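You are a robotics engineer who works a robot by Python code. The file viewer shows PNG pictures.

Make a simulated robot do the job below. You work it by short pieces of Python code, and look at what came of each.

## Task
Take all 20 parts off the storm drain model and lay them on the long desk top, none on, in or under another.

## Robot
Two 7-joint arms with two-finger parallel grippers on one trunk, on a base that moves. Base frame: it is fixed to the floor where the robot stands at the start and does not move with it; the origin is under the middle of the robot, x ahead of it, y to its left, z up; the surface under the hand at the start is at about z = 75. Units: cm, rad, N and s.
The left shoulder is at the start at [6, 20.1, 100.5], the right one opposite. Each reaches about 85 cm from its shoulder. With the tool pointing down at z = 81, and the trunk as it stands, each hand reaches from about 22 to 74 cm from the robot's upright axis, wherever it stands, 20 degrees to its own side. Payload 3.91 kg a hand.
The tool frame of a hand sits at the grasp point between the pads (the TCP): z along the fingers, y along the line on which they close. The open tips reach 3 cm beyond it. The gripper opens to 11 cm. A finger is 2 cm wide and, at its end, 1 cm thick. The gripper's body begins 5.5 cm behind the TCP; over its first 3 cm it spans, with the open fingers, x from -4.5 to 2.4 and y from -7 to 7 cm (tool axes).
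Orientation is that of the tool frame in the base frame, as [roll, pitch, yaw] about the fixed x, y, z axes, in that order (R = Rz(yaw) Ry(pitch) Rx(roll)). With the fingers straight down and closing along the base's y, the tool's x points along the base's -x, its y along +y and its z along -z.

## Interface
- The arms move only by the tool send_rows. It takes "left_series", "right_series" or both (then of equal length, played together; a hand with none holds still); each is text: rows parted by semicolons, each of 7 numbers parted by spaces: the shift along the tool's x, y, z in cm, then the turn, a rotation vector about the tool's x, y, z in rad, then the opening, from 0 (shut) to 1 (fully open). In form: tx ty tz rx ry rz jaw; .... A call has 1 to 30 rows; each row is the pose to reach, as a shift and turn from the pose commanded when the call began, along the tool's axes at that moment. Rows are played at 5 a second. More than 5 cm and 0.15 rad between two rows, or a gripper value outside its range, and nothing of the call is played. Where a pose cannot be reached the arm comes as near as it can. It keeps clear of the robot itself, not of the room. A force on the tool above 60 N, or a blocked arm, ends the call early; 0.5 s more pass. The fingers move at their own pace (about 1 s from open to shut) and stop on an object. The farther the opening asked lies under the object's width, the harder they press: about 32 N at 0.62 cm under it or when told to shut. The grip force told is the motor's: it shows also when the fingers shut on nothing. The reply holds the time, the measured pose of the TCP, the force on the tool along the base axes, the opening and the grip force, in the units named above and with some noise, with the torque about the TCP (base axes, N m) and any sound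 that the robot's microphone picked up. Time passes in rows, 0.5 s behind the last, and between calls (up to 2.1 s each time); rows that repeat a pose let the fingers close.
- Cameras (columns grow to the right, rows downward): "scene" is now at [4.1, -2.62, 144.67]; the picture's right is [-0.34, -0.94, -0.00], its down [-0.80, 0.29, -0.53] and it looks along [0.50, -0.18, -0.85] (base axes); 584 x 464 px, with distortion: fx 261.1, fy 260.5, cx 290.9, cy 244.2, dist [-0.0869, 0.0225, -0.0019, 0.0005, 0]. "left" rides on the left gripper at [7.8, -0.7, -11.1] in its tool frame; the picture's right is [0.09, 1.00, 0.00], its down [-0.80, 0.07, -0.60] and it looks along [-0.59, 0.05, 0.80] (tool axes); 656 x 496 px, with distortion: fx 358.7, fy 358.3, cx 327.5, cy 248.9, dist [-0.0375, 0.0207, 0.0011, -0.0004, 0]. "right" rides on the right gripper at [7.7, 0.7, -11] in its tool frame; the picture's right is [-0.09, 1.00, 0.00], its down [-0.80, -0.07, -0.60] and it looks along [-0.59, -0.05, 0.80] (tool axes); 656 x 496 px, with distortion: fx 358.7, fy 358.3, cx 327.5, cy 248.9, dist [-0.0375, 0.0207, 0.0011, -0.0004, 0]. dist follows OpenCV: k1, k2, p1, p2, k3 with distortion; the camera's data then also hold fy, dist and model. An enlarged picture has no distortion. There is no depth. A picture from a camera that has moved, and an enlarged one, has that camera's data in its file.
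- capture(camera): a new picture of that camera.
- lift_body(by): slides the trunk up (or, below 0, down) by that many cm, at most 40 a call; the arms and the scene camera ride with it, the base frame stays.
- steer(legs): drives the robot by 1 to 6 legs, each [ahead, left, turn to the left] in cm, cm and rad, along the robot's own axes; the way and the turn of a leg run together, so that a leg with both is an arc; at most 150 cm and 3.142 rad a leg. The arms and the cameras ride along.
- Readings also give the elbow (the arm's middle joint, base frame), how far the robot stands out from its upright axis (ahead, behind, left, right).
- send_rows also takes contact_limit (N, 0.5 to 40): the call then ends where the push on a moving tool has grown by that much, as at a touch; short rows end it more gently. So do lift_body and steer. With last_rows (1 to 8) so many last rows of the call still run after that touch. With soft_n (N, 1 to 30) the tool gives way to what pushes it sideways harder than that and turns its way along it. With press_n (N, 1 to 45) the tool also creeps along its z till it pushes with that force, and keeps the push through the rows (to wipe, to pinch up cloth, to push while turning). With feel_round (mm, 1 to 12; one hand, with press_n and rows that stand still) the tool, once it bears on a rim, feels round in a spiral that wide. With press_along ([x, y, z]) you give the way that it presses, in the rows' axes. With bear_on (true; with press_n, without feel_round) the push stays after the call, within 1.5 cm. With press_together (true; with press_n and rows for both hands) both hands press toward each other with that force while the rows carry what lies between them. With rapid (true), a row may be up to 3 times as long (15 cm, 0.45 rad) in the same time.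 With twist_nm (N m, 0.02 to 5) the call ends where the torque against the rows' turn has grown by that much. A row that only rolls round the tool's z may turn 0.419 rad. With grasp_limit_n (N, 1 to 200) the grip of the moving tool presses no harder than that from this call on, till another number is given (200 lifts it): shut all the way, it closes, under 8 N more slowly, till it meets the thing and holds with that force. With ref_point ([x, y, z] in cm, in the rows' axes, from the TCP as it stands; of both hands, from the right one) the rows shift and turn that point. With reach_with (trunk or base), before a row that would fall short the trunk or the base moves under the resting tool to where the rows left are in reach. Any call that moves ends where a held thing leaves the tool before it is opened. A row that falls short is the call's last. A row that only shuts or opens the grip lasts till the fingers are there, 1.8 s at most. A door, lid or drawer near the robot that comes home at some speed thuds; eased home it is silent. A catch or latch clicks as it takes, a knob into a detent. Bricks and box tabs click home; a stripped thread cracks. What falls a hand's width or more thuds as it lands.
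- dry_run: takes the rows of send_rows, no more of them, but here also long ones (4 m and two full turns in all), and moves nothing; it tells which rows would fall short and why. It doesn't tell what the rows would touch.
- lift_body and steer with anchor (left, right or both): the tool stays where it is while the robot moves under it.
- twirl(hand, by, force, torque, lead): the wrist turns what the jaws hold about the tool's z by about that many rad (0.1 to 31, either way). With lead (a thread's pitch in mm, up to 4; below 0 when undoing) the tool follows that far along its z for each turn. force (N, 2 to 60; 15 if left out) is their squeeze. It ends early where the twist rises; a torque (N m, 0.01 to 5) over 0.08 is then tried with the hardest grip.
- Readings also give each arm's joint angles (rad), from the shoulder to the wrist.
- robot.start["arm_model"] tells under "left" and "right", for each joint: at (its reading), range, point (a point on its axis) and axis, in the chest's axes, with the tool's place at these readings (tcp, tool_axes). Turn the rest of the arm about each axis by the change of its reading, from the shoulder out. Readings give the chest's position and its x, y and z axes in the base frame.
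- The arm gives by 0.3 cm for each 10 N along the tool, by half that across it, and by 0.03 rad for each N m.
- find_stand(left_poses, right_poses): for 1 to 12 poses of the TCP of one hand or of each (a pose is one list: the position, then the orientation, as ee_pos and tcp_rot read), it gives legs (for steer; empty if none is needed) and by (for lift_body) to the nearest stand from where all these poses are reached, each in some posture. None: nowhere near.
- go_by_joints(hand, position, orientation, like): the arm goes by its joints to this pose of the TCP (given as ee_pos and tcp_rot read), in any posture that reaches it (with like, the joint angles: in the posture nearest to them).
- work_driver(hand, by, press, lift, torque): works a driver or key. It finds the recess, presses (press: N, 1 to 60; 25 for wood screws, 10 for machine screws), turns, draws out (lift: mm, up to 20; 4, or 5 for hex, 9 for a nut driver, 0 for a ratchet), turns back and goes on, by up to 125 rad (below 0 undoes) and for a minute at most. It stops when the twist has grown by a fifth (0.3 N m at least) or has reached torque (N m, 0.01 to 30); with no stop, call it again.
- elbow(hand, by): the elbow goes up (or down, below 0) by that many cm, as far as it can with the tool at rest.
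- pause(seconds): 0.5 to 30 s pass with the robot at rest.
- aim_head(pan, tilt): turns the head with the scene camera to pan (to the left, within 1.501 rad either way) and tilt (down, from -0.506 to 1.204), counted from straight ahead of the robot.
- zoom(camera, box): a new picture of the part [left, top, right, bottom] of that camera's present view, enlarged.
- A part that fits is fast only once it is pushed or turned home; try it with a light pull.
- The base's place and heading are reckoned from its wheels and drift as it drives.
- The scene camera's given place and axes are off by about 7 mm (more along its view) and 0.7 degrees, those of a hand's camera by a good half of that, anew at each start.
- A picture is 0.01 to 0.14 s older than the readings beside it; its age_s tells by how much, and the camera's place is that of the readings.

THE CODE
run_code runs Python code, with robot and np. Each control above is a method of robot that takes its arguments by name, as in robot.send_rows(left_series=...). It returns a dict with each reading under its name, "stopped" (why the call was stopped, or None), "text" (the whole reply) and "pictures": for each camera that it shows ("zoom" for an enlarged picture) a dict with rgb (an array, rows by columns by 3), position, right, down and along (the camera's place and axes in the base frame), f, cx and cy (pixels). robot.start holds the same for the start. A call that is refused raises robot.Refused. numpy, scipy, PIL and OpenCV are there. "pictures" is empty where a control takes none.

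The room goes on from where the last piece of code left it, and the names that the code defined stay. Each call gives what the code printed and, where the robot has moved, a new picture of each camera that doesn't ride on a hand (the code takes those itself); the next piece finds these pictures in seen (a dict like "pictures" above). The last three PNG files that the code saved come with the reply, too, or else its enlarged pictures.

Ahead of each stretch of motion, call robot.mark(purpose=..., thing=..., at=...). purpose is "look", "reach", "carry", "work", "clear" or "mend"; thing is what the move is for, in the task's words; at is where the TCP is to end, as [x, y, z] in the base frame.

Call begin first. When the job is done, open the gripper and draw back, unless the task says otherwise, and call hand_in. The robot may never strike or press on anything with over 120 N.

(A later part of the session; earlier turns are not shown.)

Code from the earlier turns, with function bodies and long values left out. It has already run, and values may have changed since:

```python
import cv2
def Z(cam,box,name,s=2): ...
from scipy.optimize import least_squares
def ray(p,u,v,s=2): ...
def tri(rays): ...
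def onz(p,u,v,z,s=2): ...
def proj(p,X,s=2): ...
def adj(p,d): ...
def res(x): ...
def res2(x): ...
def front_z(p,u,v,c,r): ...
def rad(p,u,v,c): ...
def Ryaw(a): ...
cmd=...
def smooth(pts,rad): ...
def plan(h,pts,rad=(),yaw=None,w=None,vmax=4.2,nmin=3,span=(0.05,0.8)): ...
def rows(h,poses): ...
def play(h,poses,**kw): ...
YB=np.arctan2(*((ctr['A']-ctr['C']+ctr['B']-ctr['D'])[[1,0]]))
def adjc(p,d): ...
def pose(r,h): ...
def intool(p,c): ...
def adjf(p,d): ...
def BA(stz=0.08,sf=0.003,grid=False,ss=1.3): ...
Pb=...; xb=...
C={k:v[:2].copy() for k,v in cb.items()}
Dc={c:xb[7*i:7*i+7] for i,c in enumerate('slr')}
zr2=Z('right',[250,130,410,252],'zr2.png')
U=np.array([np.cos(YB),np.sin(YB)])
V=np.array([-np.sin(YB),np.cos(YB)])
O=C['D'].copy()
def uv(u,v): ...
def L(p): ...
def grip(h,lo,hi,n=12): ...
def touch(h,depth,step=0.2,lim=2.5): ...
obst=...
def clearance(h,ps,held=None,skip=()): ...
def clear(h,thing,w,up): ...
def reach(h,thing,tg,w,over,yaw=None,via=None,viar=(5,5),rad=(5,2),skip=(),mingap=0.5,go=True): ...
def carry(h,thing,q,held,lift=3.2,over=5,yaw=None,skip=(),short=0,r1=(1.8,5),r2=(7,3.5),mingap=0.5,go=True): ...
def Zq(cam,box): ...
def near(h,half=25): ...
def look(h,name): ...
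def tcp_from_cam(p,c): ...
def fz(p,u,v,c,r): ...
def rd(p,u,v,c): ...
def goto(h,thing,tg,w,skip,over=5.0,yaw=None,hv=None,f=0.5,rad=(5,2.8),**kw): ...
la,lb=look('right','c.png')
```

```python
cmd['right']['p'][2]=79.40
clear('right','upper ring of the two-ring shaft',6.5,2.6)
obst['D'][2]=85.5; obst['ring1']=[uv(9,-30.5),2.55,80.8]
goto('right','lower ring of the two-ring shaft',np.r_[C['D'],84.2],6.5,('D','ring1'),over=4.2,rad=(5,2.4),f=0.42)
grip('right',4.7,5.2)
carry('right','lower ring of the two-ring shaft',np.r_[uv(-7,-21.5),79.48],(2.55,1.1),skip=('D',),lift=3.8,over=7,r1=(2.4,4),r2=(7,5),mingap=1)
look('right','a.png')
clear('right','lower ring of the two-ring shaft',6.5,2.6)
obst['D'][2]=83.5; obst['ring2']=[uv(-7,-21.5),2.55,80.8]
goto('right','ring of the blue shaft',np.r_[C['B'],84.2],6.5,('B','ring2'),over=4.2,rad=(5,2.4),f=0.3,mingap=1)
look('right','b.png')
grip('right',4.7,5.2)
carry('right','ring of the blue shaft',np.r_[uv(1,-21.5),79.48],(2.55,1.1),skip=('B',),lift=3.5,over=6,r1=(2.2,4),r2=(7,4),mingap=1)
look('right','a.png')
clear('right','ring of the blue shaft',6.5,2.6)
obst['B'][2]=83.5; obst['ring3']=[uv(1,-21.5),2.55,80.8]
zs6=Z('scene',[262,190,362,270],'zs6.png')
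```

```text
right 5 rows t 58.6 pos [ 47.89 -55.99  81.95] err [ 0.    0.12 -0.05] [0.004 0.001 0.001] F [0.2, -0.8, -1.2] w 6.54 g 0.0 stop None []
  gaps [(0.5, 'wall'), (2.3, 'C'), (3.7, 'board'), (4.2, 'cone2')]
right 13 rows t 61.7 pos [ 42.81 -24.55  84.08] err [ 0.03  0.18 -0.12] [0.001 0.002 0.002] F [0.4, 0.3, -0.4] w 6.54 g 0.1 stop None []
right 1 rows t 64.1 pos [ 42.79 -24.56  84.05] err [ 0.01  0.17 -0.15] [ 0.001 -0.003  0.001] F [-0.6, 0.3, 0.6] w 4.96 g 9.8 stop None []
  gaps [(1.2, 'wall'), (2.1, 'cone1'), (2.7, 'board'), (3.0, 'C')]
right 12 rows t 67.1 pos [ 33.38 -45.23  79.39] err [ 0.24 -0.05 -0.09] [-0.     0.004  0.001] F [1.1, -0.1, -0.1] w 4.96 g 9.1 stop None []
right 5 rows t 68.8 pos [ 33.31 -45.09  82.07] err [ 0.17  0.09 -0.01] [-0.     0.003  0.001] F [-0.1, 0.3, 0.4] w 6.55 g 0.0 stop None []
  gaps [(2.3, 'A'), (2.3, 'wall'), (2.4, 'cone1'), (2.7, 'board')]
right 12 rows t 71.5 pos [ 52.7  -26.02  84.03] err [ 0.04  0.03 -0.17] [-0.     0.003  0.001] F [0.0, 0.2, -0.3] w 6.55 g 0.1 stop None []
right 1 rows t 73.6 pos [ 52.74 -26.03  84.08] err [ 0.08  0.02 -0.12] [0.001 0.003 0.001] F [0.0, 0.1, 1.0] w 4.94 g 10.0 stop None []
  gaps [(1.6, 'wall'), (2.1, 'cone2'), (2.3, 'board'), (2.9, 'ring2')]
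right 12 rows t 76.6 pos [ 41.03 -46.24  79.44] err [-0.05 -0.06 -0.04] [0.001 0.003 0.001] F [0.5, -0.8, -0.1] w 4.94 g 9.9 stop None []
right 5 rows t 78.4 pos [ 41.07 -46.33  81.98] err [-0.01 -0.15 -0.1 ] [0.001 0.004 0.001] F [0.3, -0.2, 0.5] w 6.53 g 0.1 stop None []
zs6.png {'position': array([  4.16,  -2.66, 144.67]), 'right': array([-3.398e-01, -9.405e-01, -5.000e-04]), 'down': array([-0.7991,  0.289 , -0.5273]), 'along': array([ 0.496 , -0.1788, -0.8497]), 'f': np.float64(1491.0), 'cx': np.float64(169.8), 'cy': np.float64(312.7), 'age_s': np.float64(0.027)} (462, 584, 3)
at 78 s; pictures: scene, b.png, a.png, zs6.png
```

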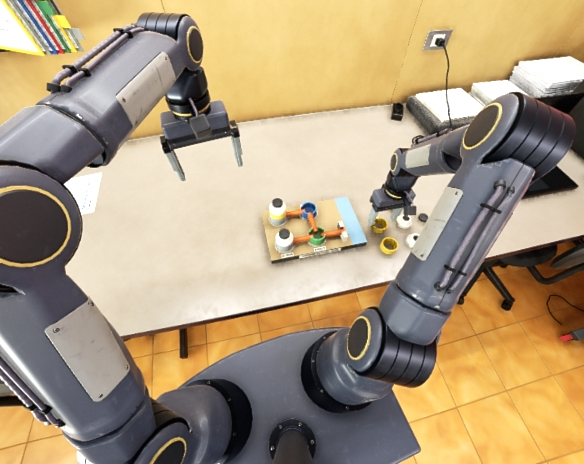

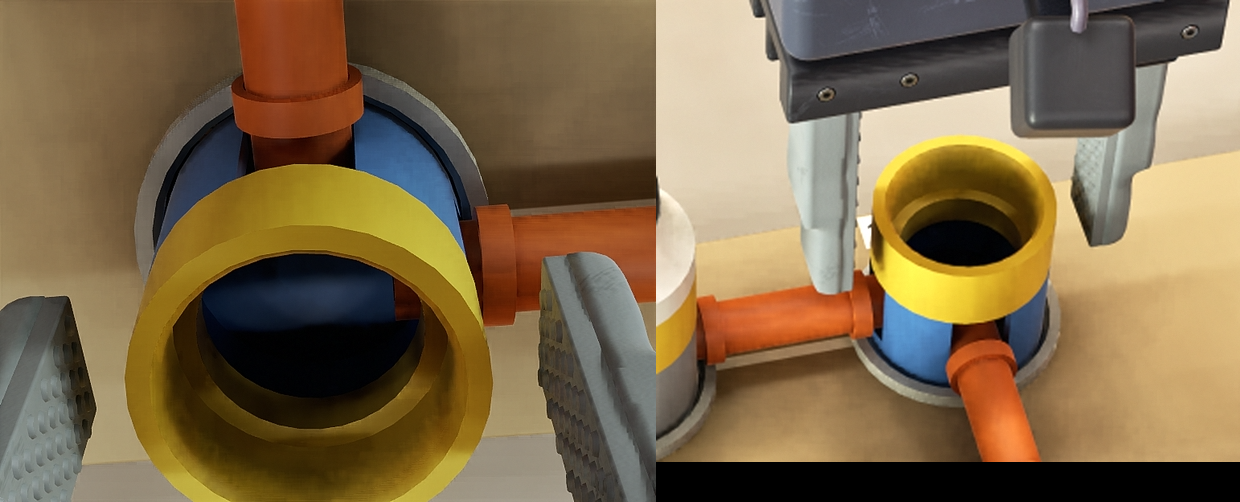

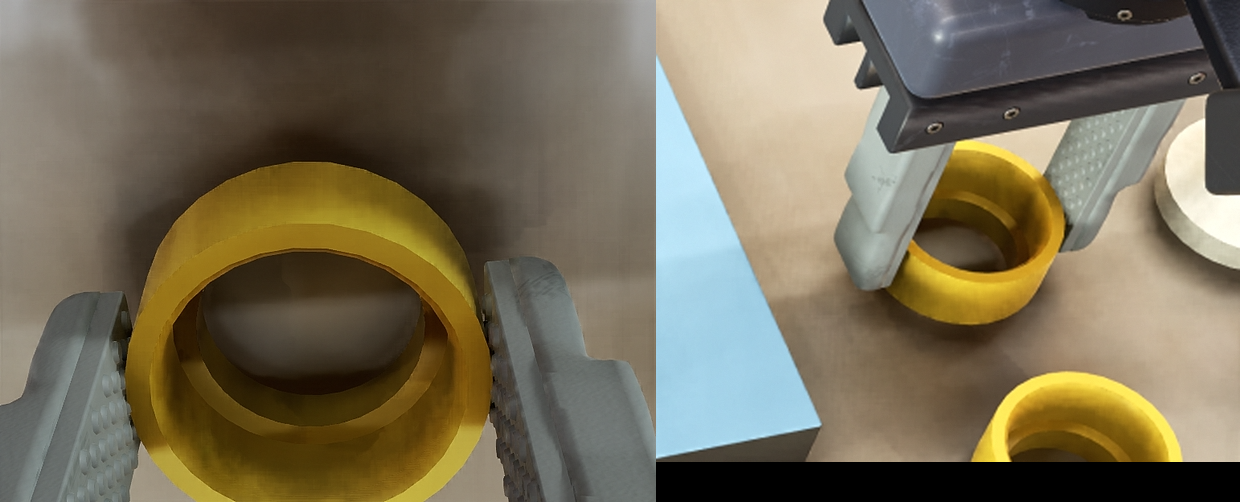

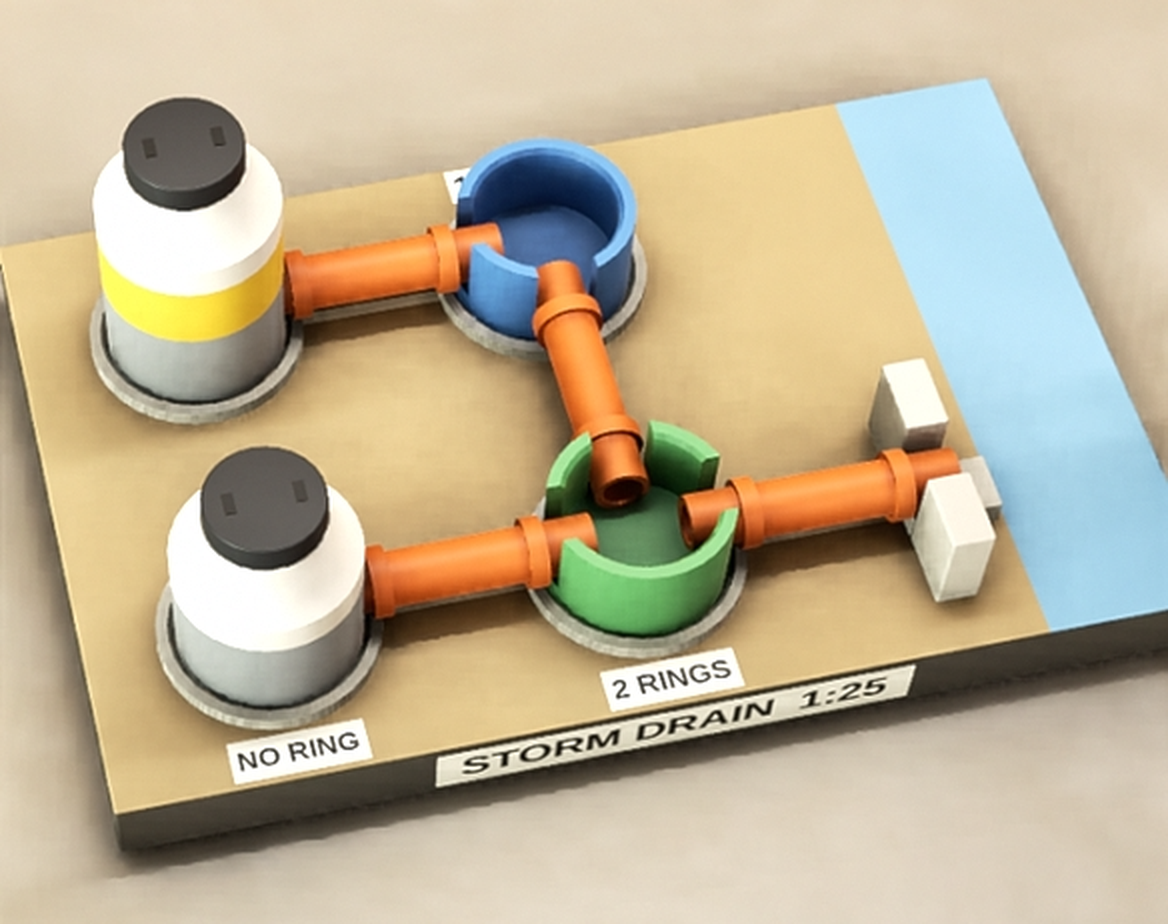

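```python
b=adjf(zs6,Dc['s'])
def touv(p): return np.array([(p[:2]-O)@U,(p[:2]-O)@V]).round(2)
for n,(u,v) in dict(BD_end=(623,487),BD_mid=(589,372),Do_end=(689,521),Do_mid=(822,499),CD_mid=(452,568),AB_mid=(368,271)).items(): print(n,touv(onz(b,u,v,79.13)))
print('B top',touv(onz(b,547,208,80.5)),'D top',touv(onz(b,643,499,80.5)))
cmd['right']['p']+=[0.05,0.03,-0.08]
goto('right','pipe between the blue and green bases',np.r_[uv(5,0),81.55],3.4,('ring3',),over=5.5,rad=(4,3),f=0.25,mingap=0.9)
look('right','b.png')
```

```text
BD_end [1.29 0.  ]
BD_mid [ 5.14 -0.12]
Do_end [-0.14 -1.41]
Do_mid [-0.25 -5.05]
CD_mid [-0.2   5.06]
AB_mid [9.86 4.97]
B top [ 9.88 -0.1 ] D top [-0.06 -0.04]
  gaps [(1.1, 'board'), (1.3, 'A'), (1.7, 'B'), (1.7, 'D')]
right 11 rows t 80.9 pos [ 47.74 -25.33  81.57] err [0.   0.02 0.02] [-0.002  0.007  0.001] F [-0.5, 0.6, -0.2] w 3.44 g 0.0 stop None []
at 81 s; pictures: scene, b.png
```

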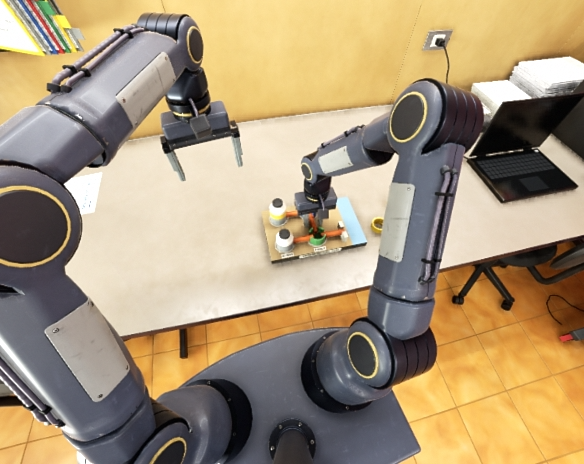

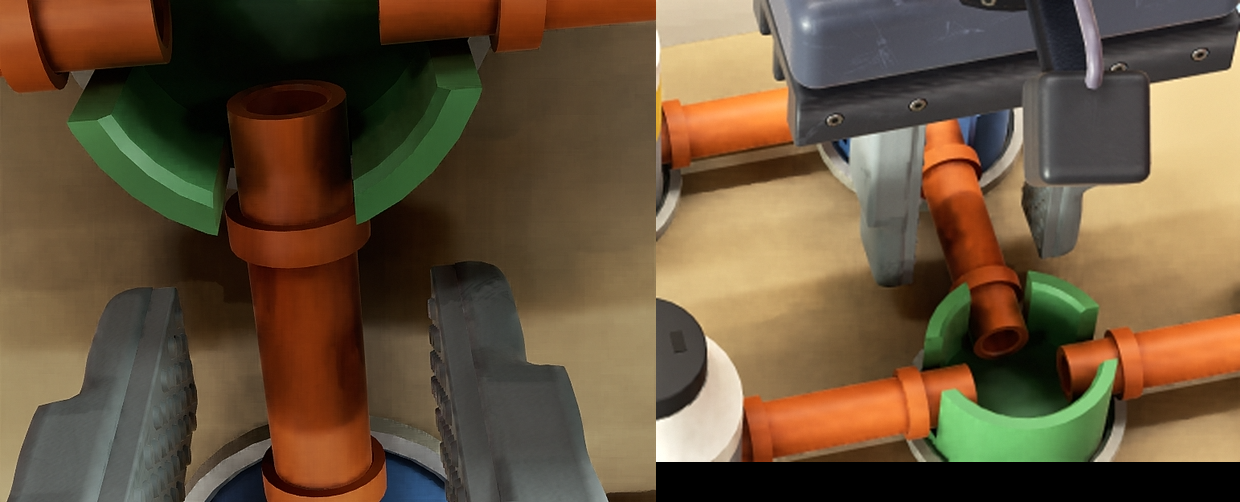

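```python
grip('right',1.1,1.7)
carry('right','pipe between the blue and green bases',np.r_[uv(11,-21.5),78.7],(0.9,0.3,3.7),skip=('B','D'),lift=5.4,over=7,r1=(2.5,4),r2=(7,4.5),short=0.45,mingap=0.7)
touch('right',0.9,step=0.15,lim=2)
la,lb=look('right','a.png'); print(tcp_from_cam(la,'r'))
```

```text
right 1 rows t 83.0 pos [ 47.72 -25.3   81.61] err [-0.02  0.05  0.06] [-0.002  0.     0.001] F [-0.6, 0.8, 0.4] w 1.43 g 9.7 stop None []
  gaps [(0.9, 'board'), (1.5, 'A'), (2.3, 'wall'), (3.7, 'C')]
right 12 rows t 85.9 pos [ 51.1  -47.41  79.2 ] err [0.1  0.03 0.05] [-0.003  0.001  0.003] F [0.7, -0.7, -0.7] w 1.42 g 10.0 stop None []
right 6 rows t 87.5 pos [ 51.05 -47.49  78.61] err [ 0.05 -0.05  0.36] [ 0.002 -0.002  0.002] F [-0.5, 0.3, 1.2] w 1.42 g 9.9 stop stopped in row 6 (right hand): the force on the tool changed by as much as was asked; the commanded pose now lies on the row's line, as far along as the tool got []
[ 50.83880287 -47.50547288  78.62907096]
at 88 s; pictures: scene, a.png
```

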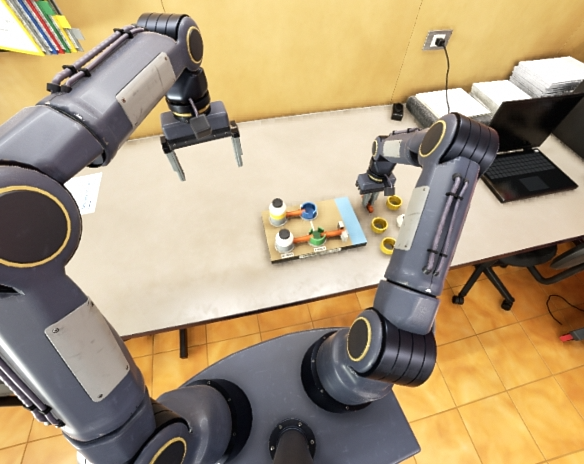

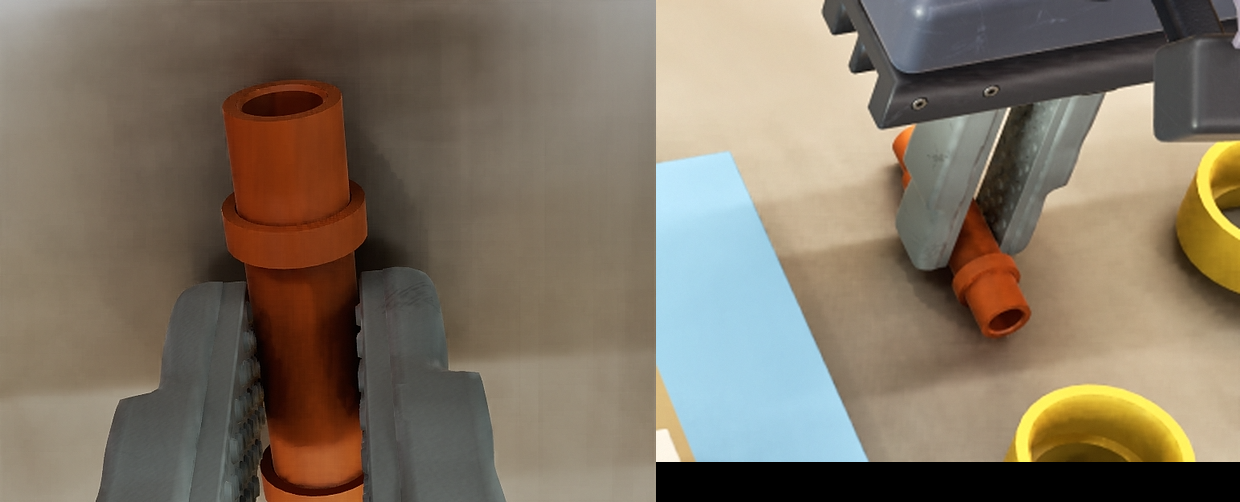

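```python
cmd['right']['p'][2]=78.6
clear('right','pipe between the blue and green bases',3.4,2.8)
look('right','a.png')
obst['pipe1']=[uv(11,-21.5),3.7,80.2]
obst['wall']=[uv(0,-8),0.8,83.9]; obst['wallN']=[uv(-2.2,-8),0.9,83.9]; obst['wallF']=[uv(2.2,-8),0.9,83.9]; obst['wallN2']=[uv(-1.1,-8),0.8,83.9]; obst['wallF2']=[uv(1.1,-8),0.8,83.9]
goto('right','outlet pipe',np.r_[uv(-0.1,-5.03),81.55],3.4,('pipe1',),yaw=YB+np.pi/2,over=5.5,rad=(4,2.6),f=0.25,mingap=0.9)
look('right','b.png'); print(last['right_joint angles'])
```

```text
right 5 rows t 89.3 pos [ 50.94 -47.44  81.34] err [-0.06 -0.   -0.06] [ 0.004 -0.003  0.002] F [-0.2, 0.2, -0.3] w 3.42 g 0.0 stop None []
  gaps [(1.1, 'board'), (1.1, 'wallF'), (1.1, 'wallN'), (1.2, 'wallF2')]
right 19 rows t 93.5 pos [ 42.06 -29.79  81.58] err [ 0.01 -0.08  0.03] [0.    0.002 0.   ] F [0.6, 0.1, 0.4] w 3.42 g 0.1 stop None []
[0.391, 0.546, 0.206, 1.929, -0.714, 0.726, -1.11]
at 94 s; pictures: scene, a.png, b.png
```

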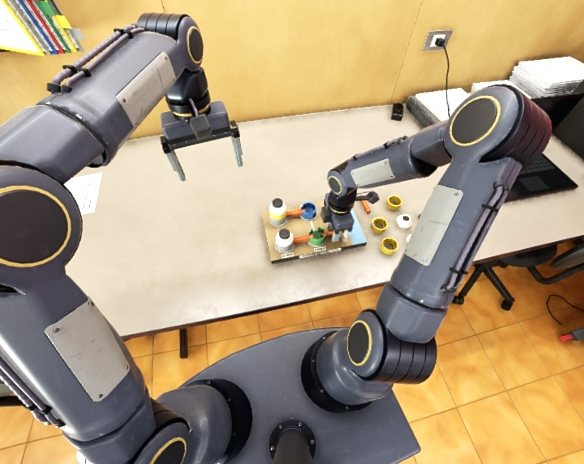

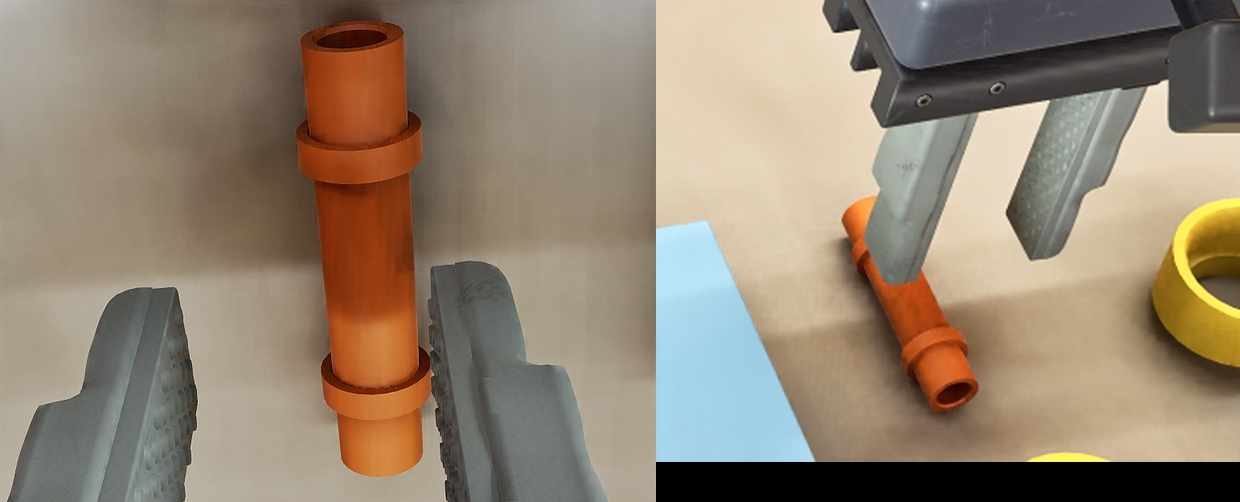

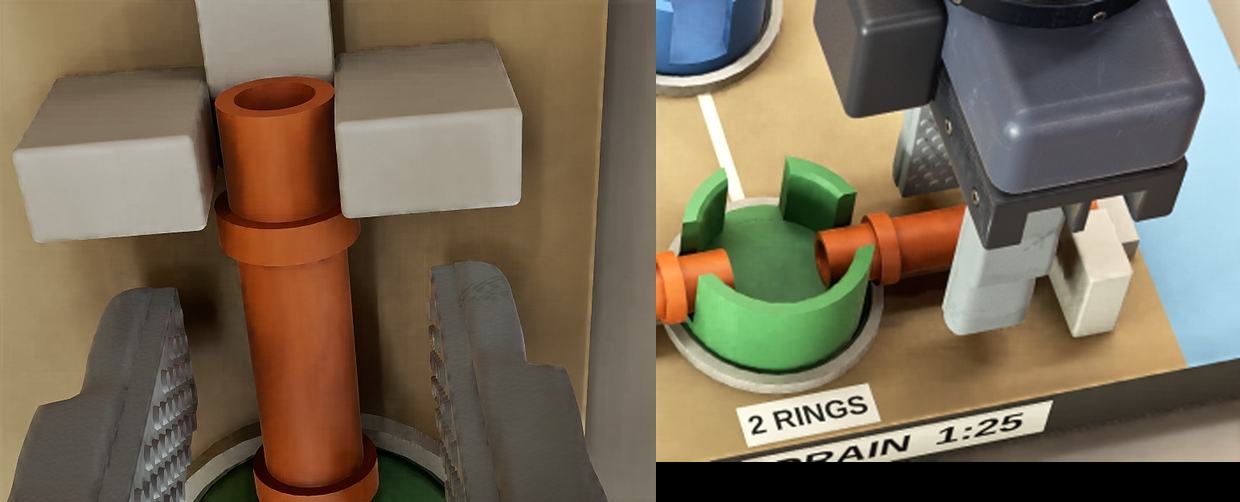

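```python
def orange(p,z=76.2):
    im=p['rgb'].astype(float); hsv=cv2.cvtColor(p['rgb'],cv2.COLOR_RGB2HSV)
    m=((hsv[...,0]<15)&(hsv[...,1]>140)&(hsv[...,2]>70)).astype(np.uint8)
    n,lab,st,cen=cv2.connectedComponentsWithStats(m); b=adjf(p,Dc['s'])
    return [(touv(onz(b,*cen[i],z,1)).tolist(),int(st[i,4])) for i in range(1,n) if st[i,4]>150]
print(orange(Zq('scene',[300,160,420,256])))
grip('right',1.1,1.7)
print(orange(Zq('scene',[300,160,420,256])))
walls=('wall','wallN','wallF','wallN2','wallF2')
carry('right','outlet pipe',np.r_[uv(20,-11),78.65],(0.9,0.3,3.7),skip=('D',)+walls,lift=6,over=7,r1=(2.8,4),r2=(7,4.5),mingap=0.7)
def clear_soft(h,thing,w,up):
    c=dict(cmd[h]); e=c['p']+[0,0,up]
    robot.mark(purpose='clear',thing=thing,at=L(e))
    ps=[(c['p'],c['R'],1.8),(c['p']+[0,0,0.02],c['R'],2.4)]+[(p,R,w) for p,R,_ in plan(h,[e],nmin=2)]
    return play(h,ps)
clear_soft('right','outlet pipe',3.4,3.5)
look('right','a.png'); obst['pipe2']=[uv(20,-11),3.7,80.2]
print(orange(Zq('scene',[300,160,420,256])))
zlf1=Z('left',[130,170,250,260],'zlf1.png'); zlf2=Z('left',[400,190,520,280],'zlf2.png')
```

```text
[([9.35, -20.34], 1029), ([12.14, 1.66], 362), ([1.74, -4.27], 1163), ([1.65, 2.99], 1461)]
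right 1 rows t 96.1 pos [ 42.1  -29.78  81.6 ] err [ 0.05 -0.07  0.05] [-0.001 -0.005  0.004] F [3.3, -0.6, 0.0] w 1.43 g 9.6 stop None []
[([9.34, -20.33], 1017), ([12.12, 1.65], 350), ([1.71, -3.97], 886), ([1.67, 2.98], 1482)]
  gaps [(0.9, 'board'), (3.2, 'B'), (7.5, 'pipe1'), (8.4, 'A')]
right 12 rows t 99.2 pos [ 61.29 -38.2   78.63] err [ 0.05 -0.05 -0.02] [-0.001 -0.006  0.002] F [-0.4, -0.6, 0.9] w 1.43 g 10.3 stop None []
right 6 rows t 101.0 pos [ 61.2 -38.1  82.1] err [-0.04  0.05 -0.05] [ 0.005 -0.002  0.003] F [0.9, -0.5, 0.0] w 3.44 g 0.0 stop None []
[([19.51, -10.76], 1771), ([10.83, -20.5], 2052), ([12.17, 1.7], 396), ([1.66, 3.0], 1472)]
zlf1.png {'position': array([ 41.63,  -1.6 , 120.89]), 'right': array([-0.0885,  0.9961,  0.0021]), 'down': array([0.8025, 0.07  , 0.5925]), 'along': array([ 0.59  ,  0.0542, -0.8055]), 'f': np.float64(1929.8), 'cx': np.float64(1073.6), 'cy': np.float64(435.9), 'age_s': np.float64(0.045)} (502, 656, 3)
zlf2.png {'position': array([ 41.63,  -1.6 , 120.89]), 'right': array([-0.0885,  0.9961,  0.0021]), 'down': array([0.8025, 0.07  , 0.5925]), 'along': array([ 0.59  ,  0.0542, -0.8055]), 'f': np.float64(1929.8), 'cx': np.float64(-391.0), 'cy': np.float64(327.0), 'age_s': np.float64(0.045)} (502, 656, 3)
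at 101 s; pictures: scene, a.png, zlf1.png, zlf2.png
```

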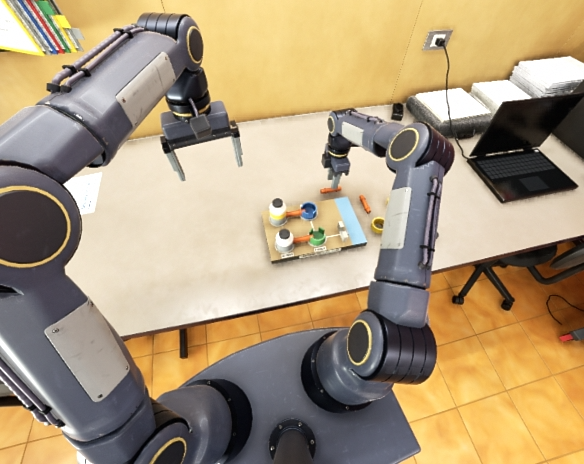

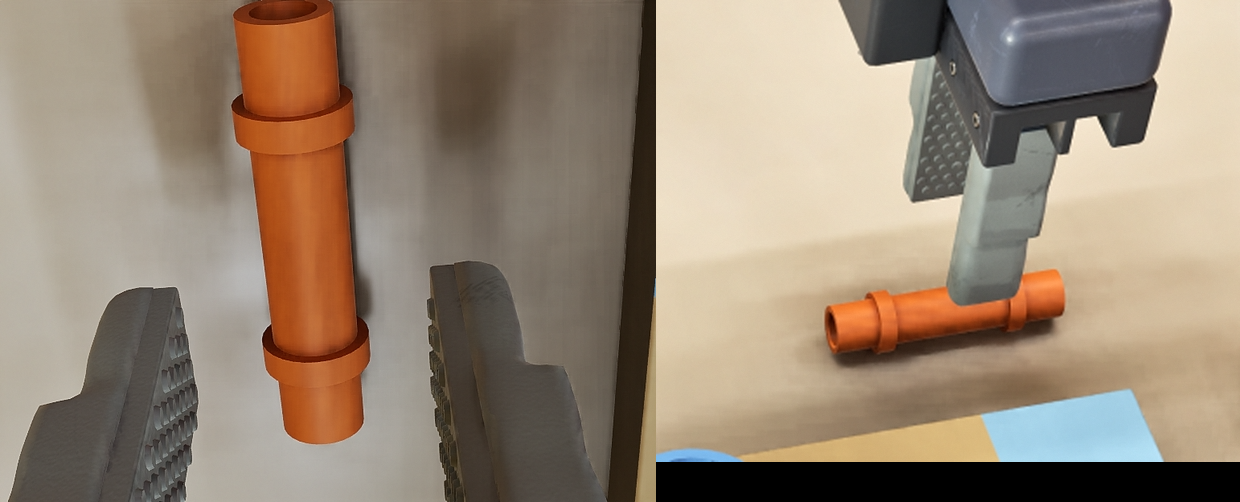

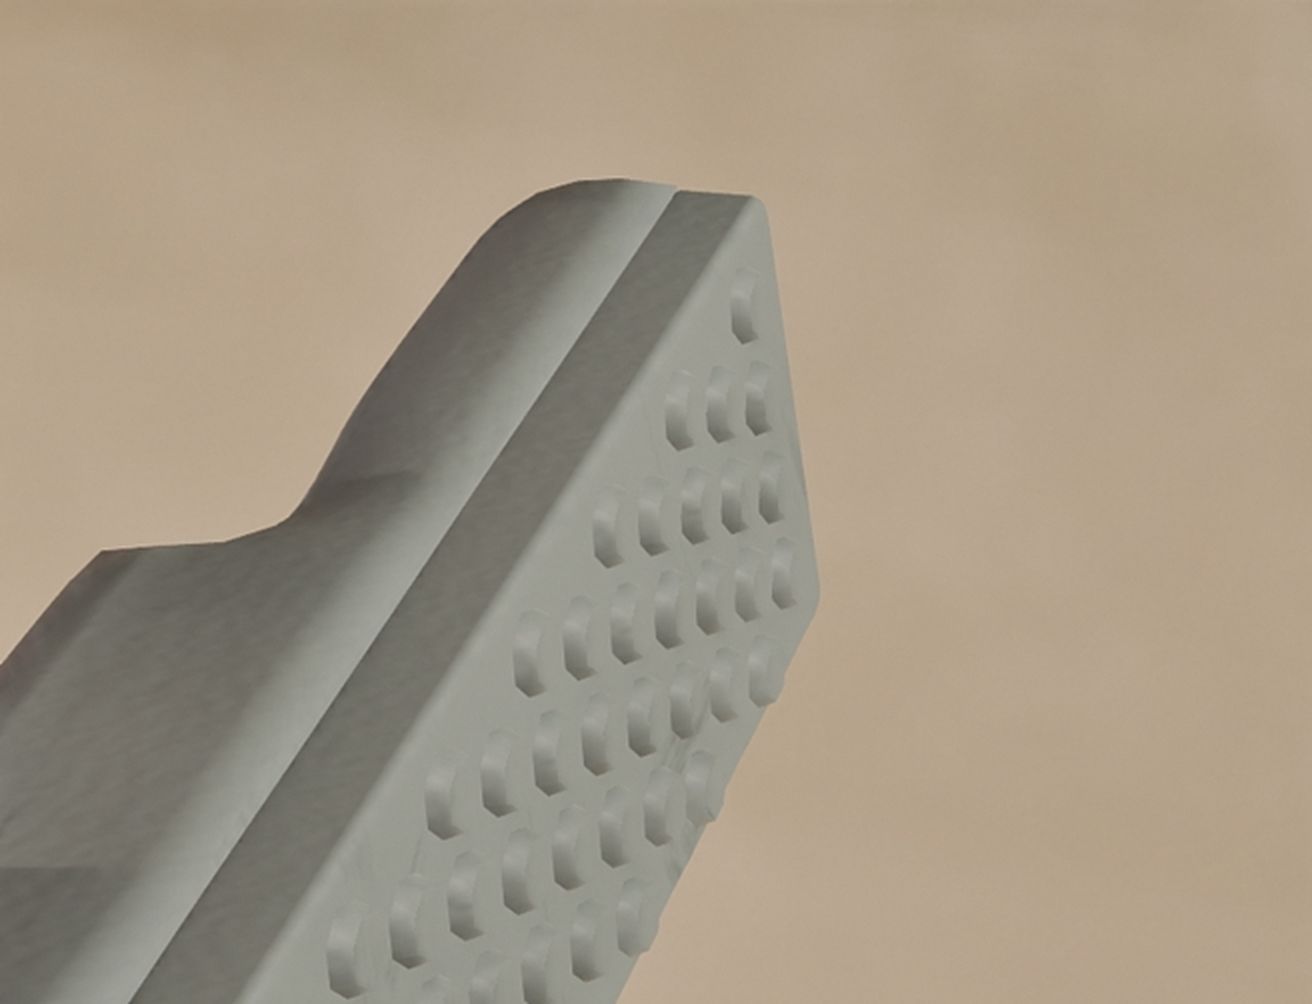

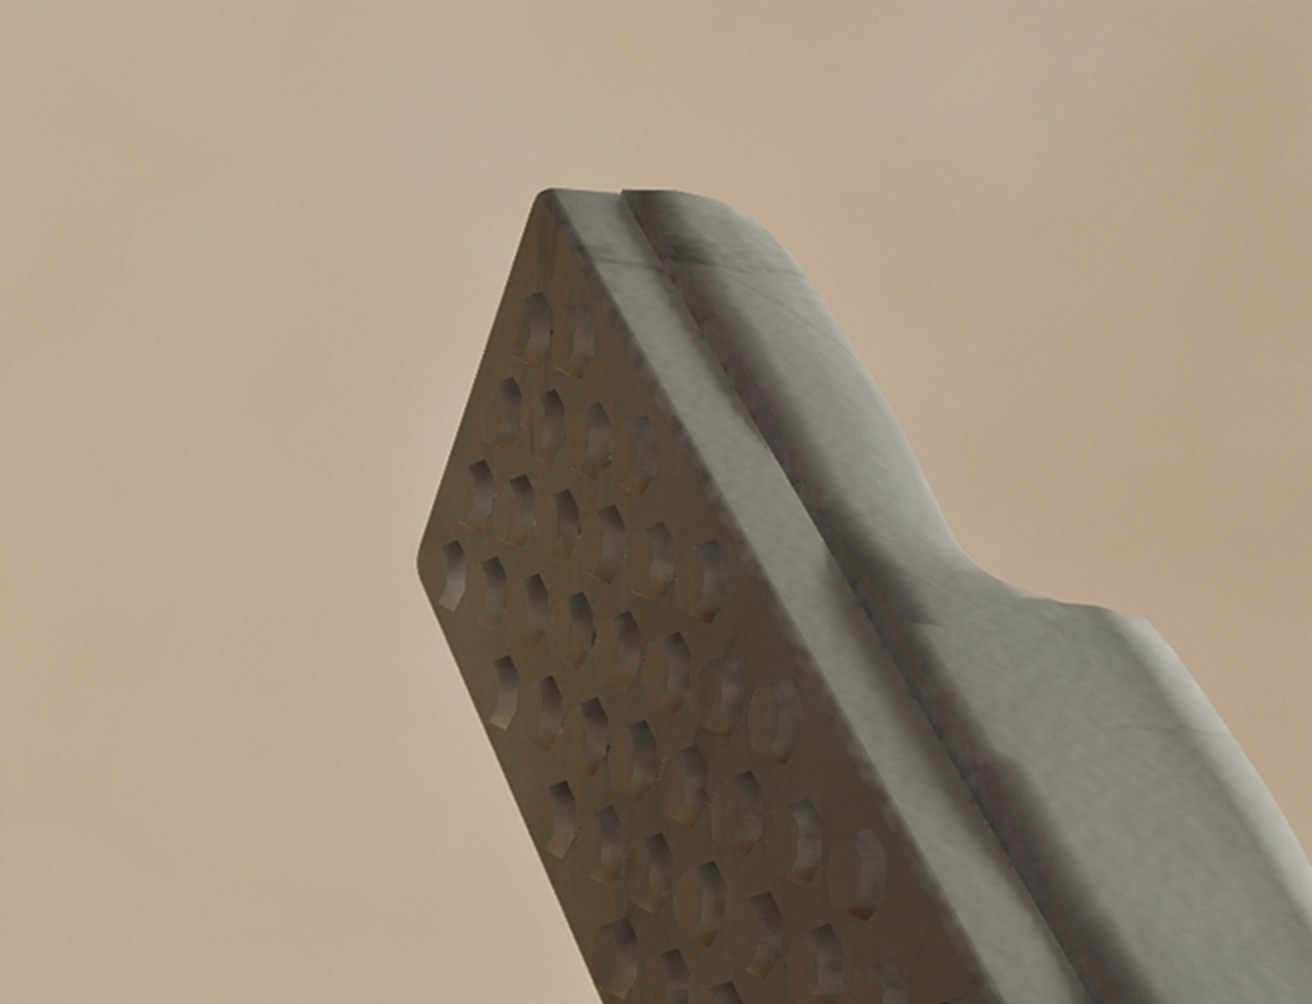

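```python
cmd['left']['p']=np.array([49.41,-0.95,109.81])
tg=np.r_[C['A'],88.78+2.0]
ps=plan('left',[tg+[0,0,5],tg],[(8,4)],yaw=YB,w=4.6)
print(robot.dry_run(left_series=rows('left',ps))['text'])
for n,p,y in(('ringA',np.r_[C['A'],84.2],YB),('pipeAB',np.r_[uv(10,5),81.5],YB-np.pi/2),('baseA',np.r_[C['A'],81.5],YB-np.pi/2),('put',np.r_[uv(17,22),78.6],YB-np.pi/2)):
    print(n,robot.dry_run(left_series=rows('left',[(p,Ryaw(y),5)]))['text'])
robot.mark(purpose='reach',thing='cover of the far grey shaft',at=L(tg))
r=play('left',ps); p2,Rm2=pose(r,'left')
zl2=Z('left',[228,105,428,257],'zl2.png'); print(tcp_from_cam(zl2,'l'))
zs7=Z('scene',[250,178,305,222],'zs7.png')
```

```text
every row is in reach
ringA every row is in reach
pipeAB every row is in reach
baseA every row is in reach
put every row is in reach
left 11 rows t 104.3 pos [ 53.9  -16.08  90.86] err [-0.04  0.08  0.08] [ 0.004  0.002 -0.001] F [-0.1, 0.7, 0.0] w 4.6 g 0.1 stop None []
zl2.png {'position': array([ 46.03, -15.78, 101.95]), 'right': array([0.0386, 0.9992, 0.0022]), 'down': array([ 0.8041, -0.0324,  0.5937]), 'along': array([ 0.5932, -0.0212, -0.8048]), 'f': np.float64(1166.5), 'cx': np.float64(326.1), 'cy': np.float64(474.1), 'age_s': np.float64(0.024)} (502, 656, 3)
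[ 53.81157266 -16.03316927  90.85981634]
zs7.png {'position': array([  4.27,  -2.71, 144.7 ]), 'right': array([-3.398e-01, -9.405e-01, -5.000e-04]), 'down': array([-0.7995,  0.2891, -0.5266]), 'along': array([ 0.4954, -0.1785, -0.8501]), 'f': np.float64(2709.7), 'cx': np.float64(432.4), 'cy': np.float64(693.0), 'age_s': np.float64(0.039)} (462, 584, 3)
at 104 s; pictures: scene, zl2.png, zs7.png
```

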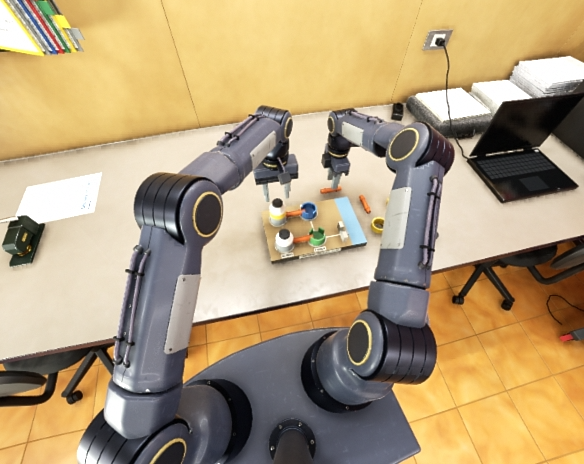

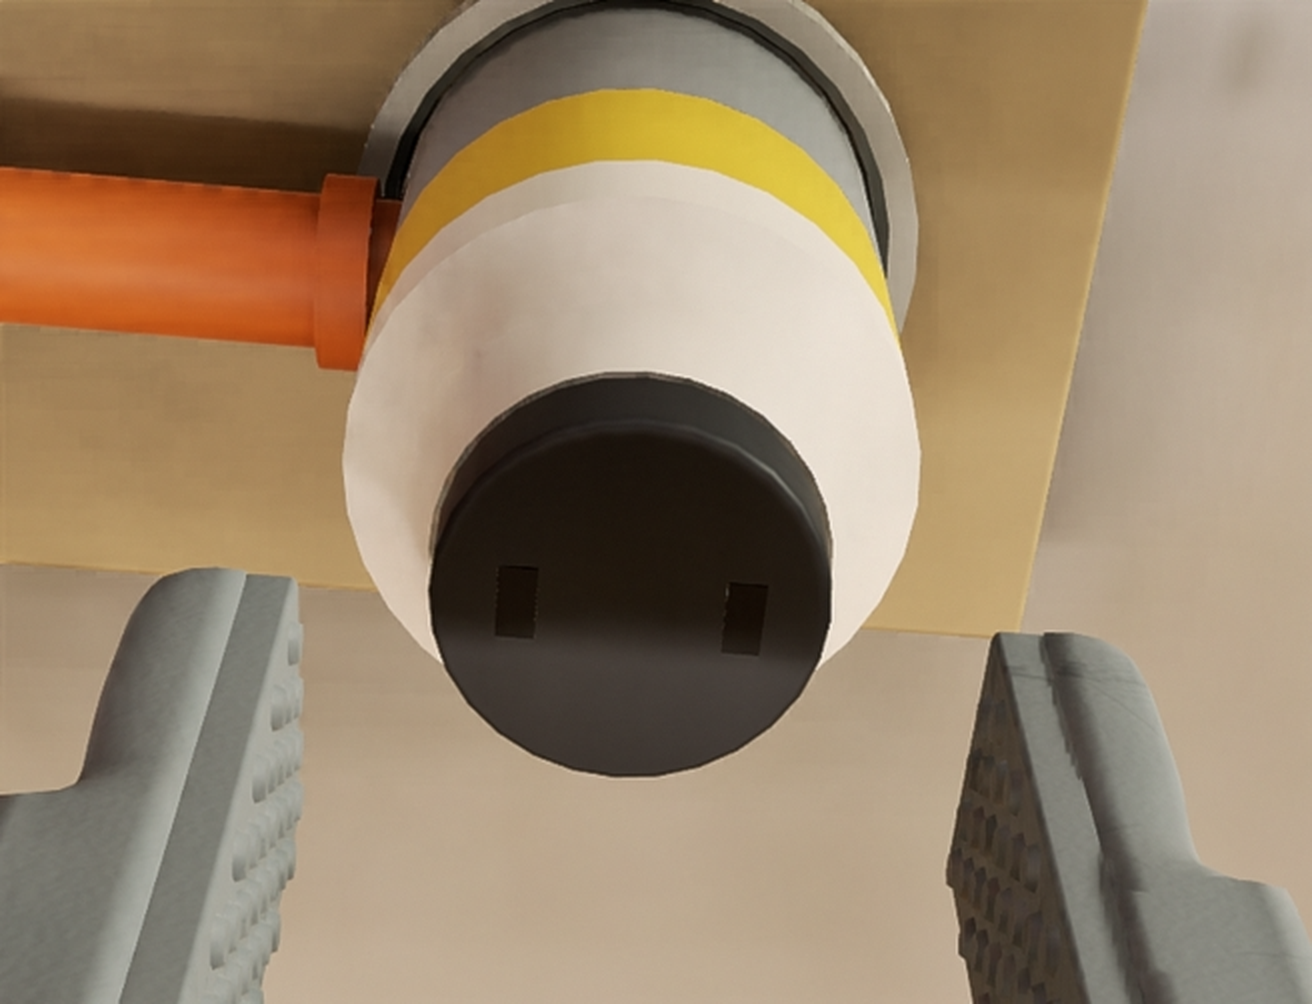

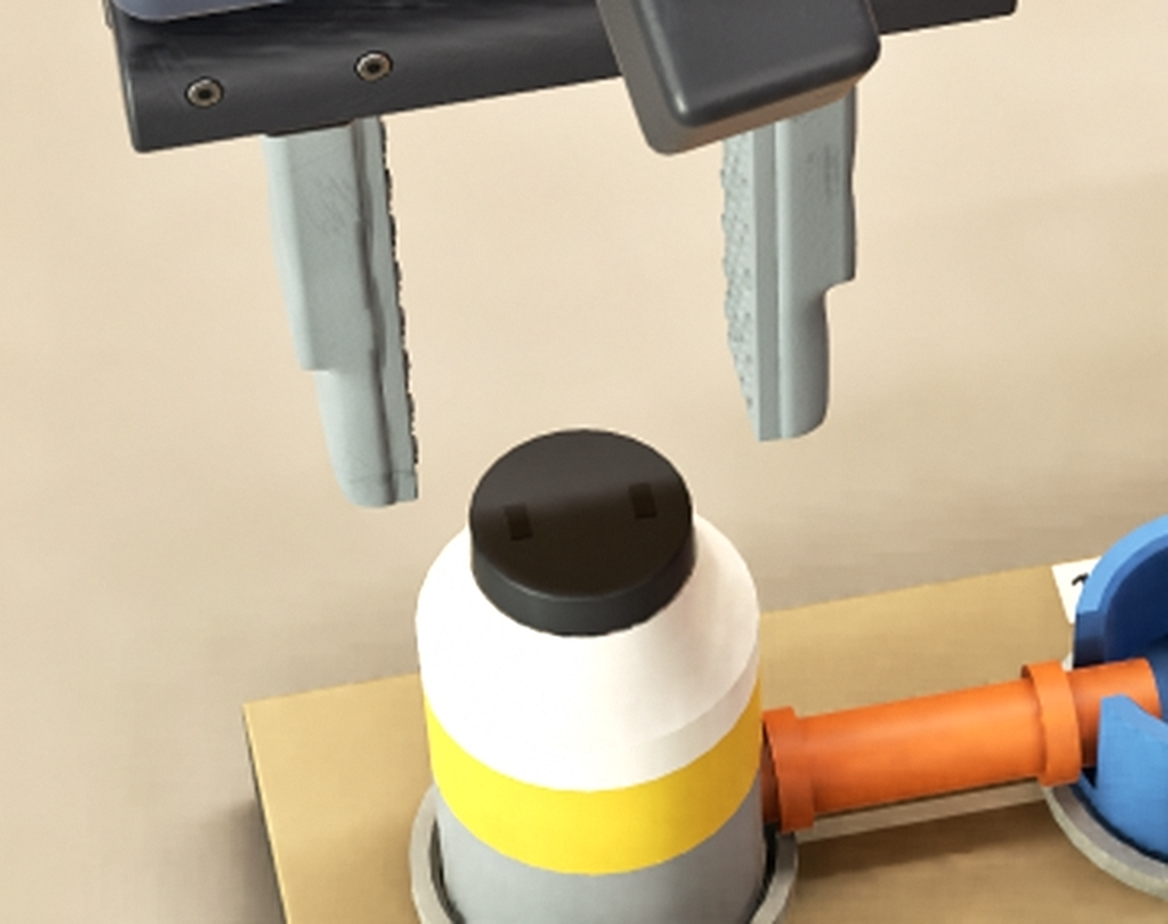

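```python
fl=[(zlf1,(1,-5.51),(764,197)),(zlf1,(-1,-5.51),(821,600)),(zlf2,(1,5.51),(540,188)),(zlf2,(-1,5.51),(415,565)),
(zl2,(1,-2.3),(297,577)),(zl2,(1,2.3),(993,632)),(zl2,(-1,2.3),(948,868))]
hw,dy,tz=xb[21:24]
def f(x):
    out=list(x[:3]/0.5)+list(x[3:6]/0.006)+[x[6]/0.003]
    for p,(sx,y),u in fl: out+=list((proj(adjf(intool(p,'l'),x),[sx*hw,y+np.sign(y)*dy,tz])[0]-u)/(p['f']/300))
    return out
s=least_squares(f,np.zeros(7)); Dl=s.x; print(s.cost,Dl.round(3))
def rel(p,c,D,a,b,sl):
    q=adjf(intool(p,c),D)
    z=least_squares(lambda z:np.linalg.norm(onz(q,*a,z[0])-onz(q,*b,z[0]))-sl,[3.]).x[0]
    return ((onz(q,*a,z)+onz(q,*b,z))/2).round(2)
sl=np.mean([np.linalg.norm(Pb[k+'1']-Pb[k+'2']) for k in 'ABCD']); print(sl)
print('right at first grip',rel(zr2,'r',Dc['r'],(737,690),(421.5,711),1.8))
print('left now',rel(zl2,'l',Dl,(745,619),(517,602),1.8))
def relc(p,c,D,pts,r):
    q=adjf(intool(p,c),D)
    return least_squares(lambda x:[np.linalg.norm(onz(q,u,v,x[2])[:2]-x[:2])-r for u,v in pts],[0,0,3.]).x.round(2)
print(relc(zr2,'r',Dc['r'],[(301,690),(858,680),(585,922),(380,848),(790,842)],1.55),relc(zl2,'l',Dl,[(430,600),(831,600),(635,777),(490,727),(770,730)],1.55))
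a=adjf(zl2,Dl); b=adjf(zs7,Dc['s'])
for u,v in(((297,577),(759,442)),((993,632),(418,498)),((745,619),(518,523)),((517,602),(643,500))): print(tri([ray(a,*u),ray(b,*v)]))
```

```text
2.089513347280549 [ 0.152 -0.517 -0.475  0.003 -0.001  0.001 -0.   ]
1.7998477300052886
right at first grip [-0.11 -0.07  2.45]
left now [-0.24 -0.03  5.21]
[ 0.09 -0.04  2.18] [-0.06 -0.05  4.93]
(array([ 52.56029447, -18.32336561,  87.74452193]), [0.05, 0.05])
(array([ 53.055097  , -13.57757712,  87.93730107]), [0.03, 0.03])
(array([ 54.1442466 , -15.22263865,  85.57532839]), [0.05, 0.05])
(array([ 53.93365883, -17.02260208,  85.57141333]), [0.05, 0.05])
at 104 s; pictures: none, as the robot has not moved
```

```python
cmd['left']['p']+=[-0.13,0.03,0.15]
tg=np.r_[C['A'],88.22]
robot.mark(purpose='reach',thing='cover of the far grey shaft',at=L(tg))
play('left',plan('left',[tg]))
look('left','a.png')
grip('left',2.8,3.2)
carry('left','cover of the far grey shaft',np.r_[uv(9,38),79.05],(1.55,0.65),skip=('A',),short=0.4)
touch('left',0.9,step=0.15,lim=2)
la,lb=look('left','b.png'); print(tcp_from_cam(la,'l'))
```

```text
left 4 rows t 105.4 pos [ 53.96 -16.07  88.04] err [ 0.02  0.09 -0.18] [ 0.004  0.002 -0.001] F [1.0, 0.5, -0.3] w 4.6 g 0.1 stop None []
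left 1 rows t 107.4 pos [ 53.98 -16.05  88.06] err [ 0.04  0.11 -0.16] [ 0.002  0.004 -0.001] F [-0.5, -0.9, 1.2] w 3.06 g 9.8 stop None []
  gaps [(5.9, 'C'), (6.8, 'B'), (7.2, 'board'), (10.2, 'D')]
left 13 rows t 110.4 pos [56.35 11.99 79.24] err [-0.12  0.14 -0.21] [ 0.002 -0.    -0.001] F [0.2, 0.6, 0.1] w 3.06 g 9.6 stop None []
left 6 rows t 111.8 pos [56.42 11.97 79.04] err [-0.05  0.12  0.49] [ 0.002 -0.002 -0.002] F [0.1, 0.5, -1.1] w 3.06 g 9.5 stop stopped in row 5 (left hand): the force on the tool changed by as much as was asked; the commanded pose now lies on the row's line, as far along as the tool got []
[56.4008663  11.92593034 79.06428835]
at 112 s; pictures: scene, a.png, b.png
```

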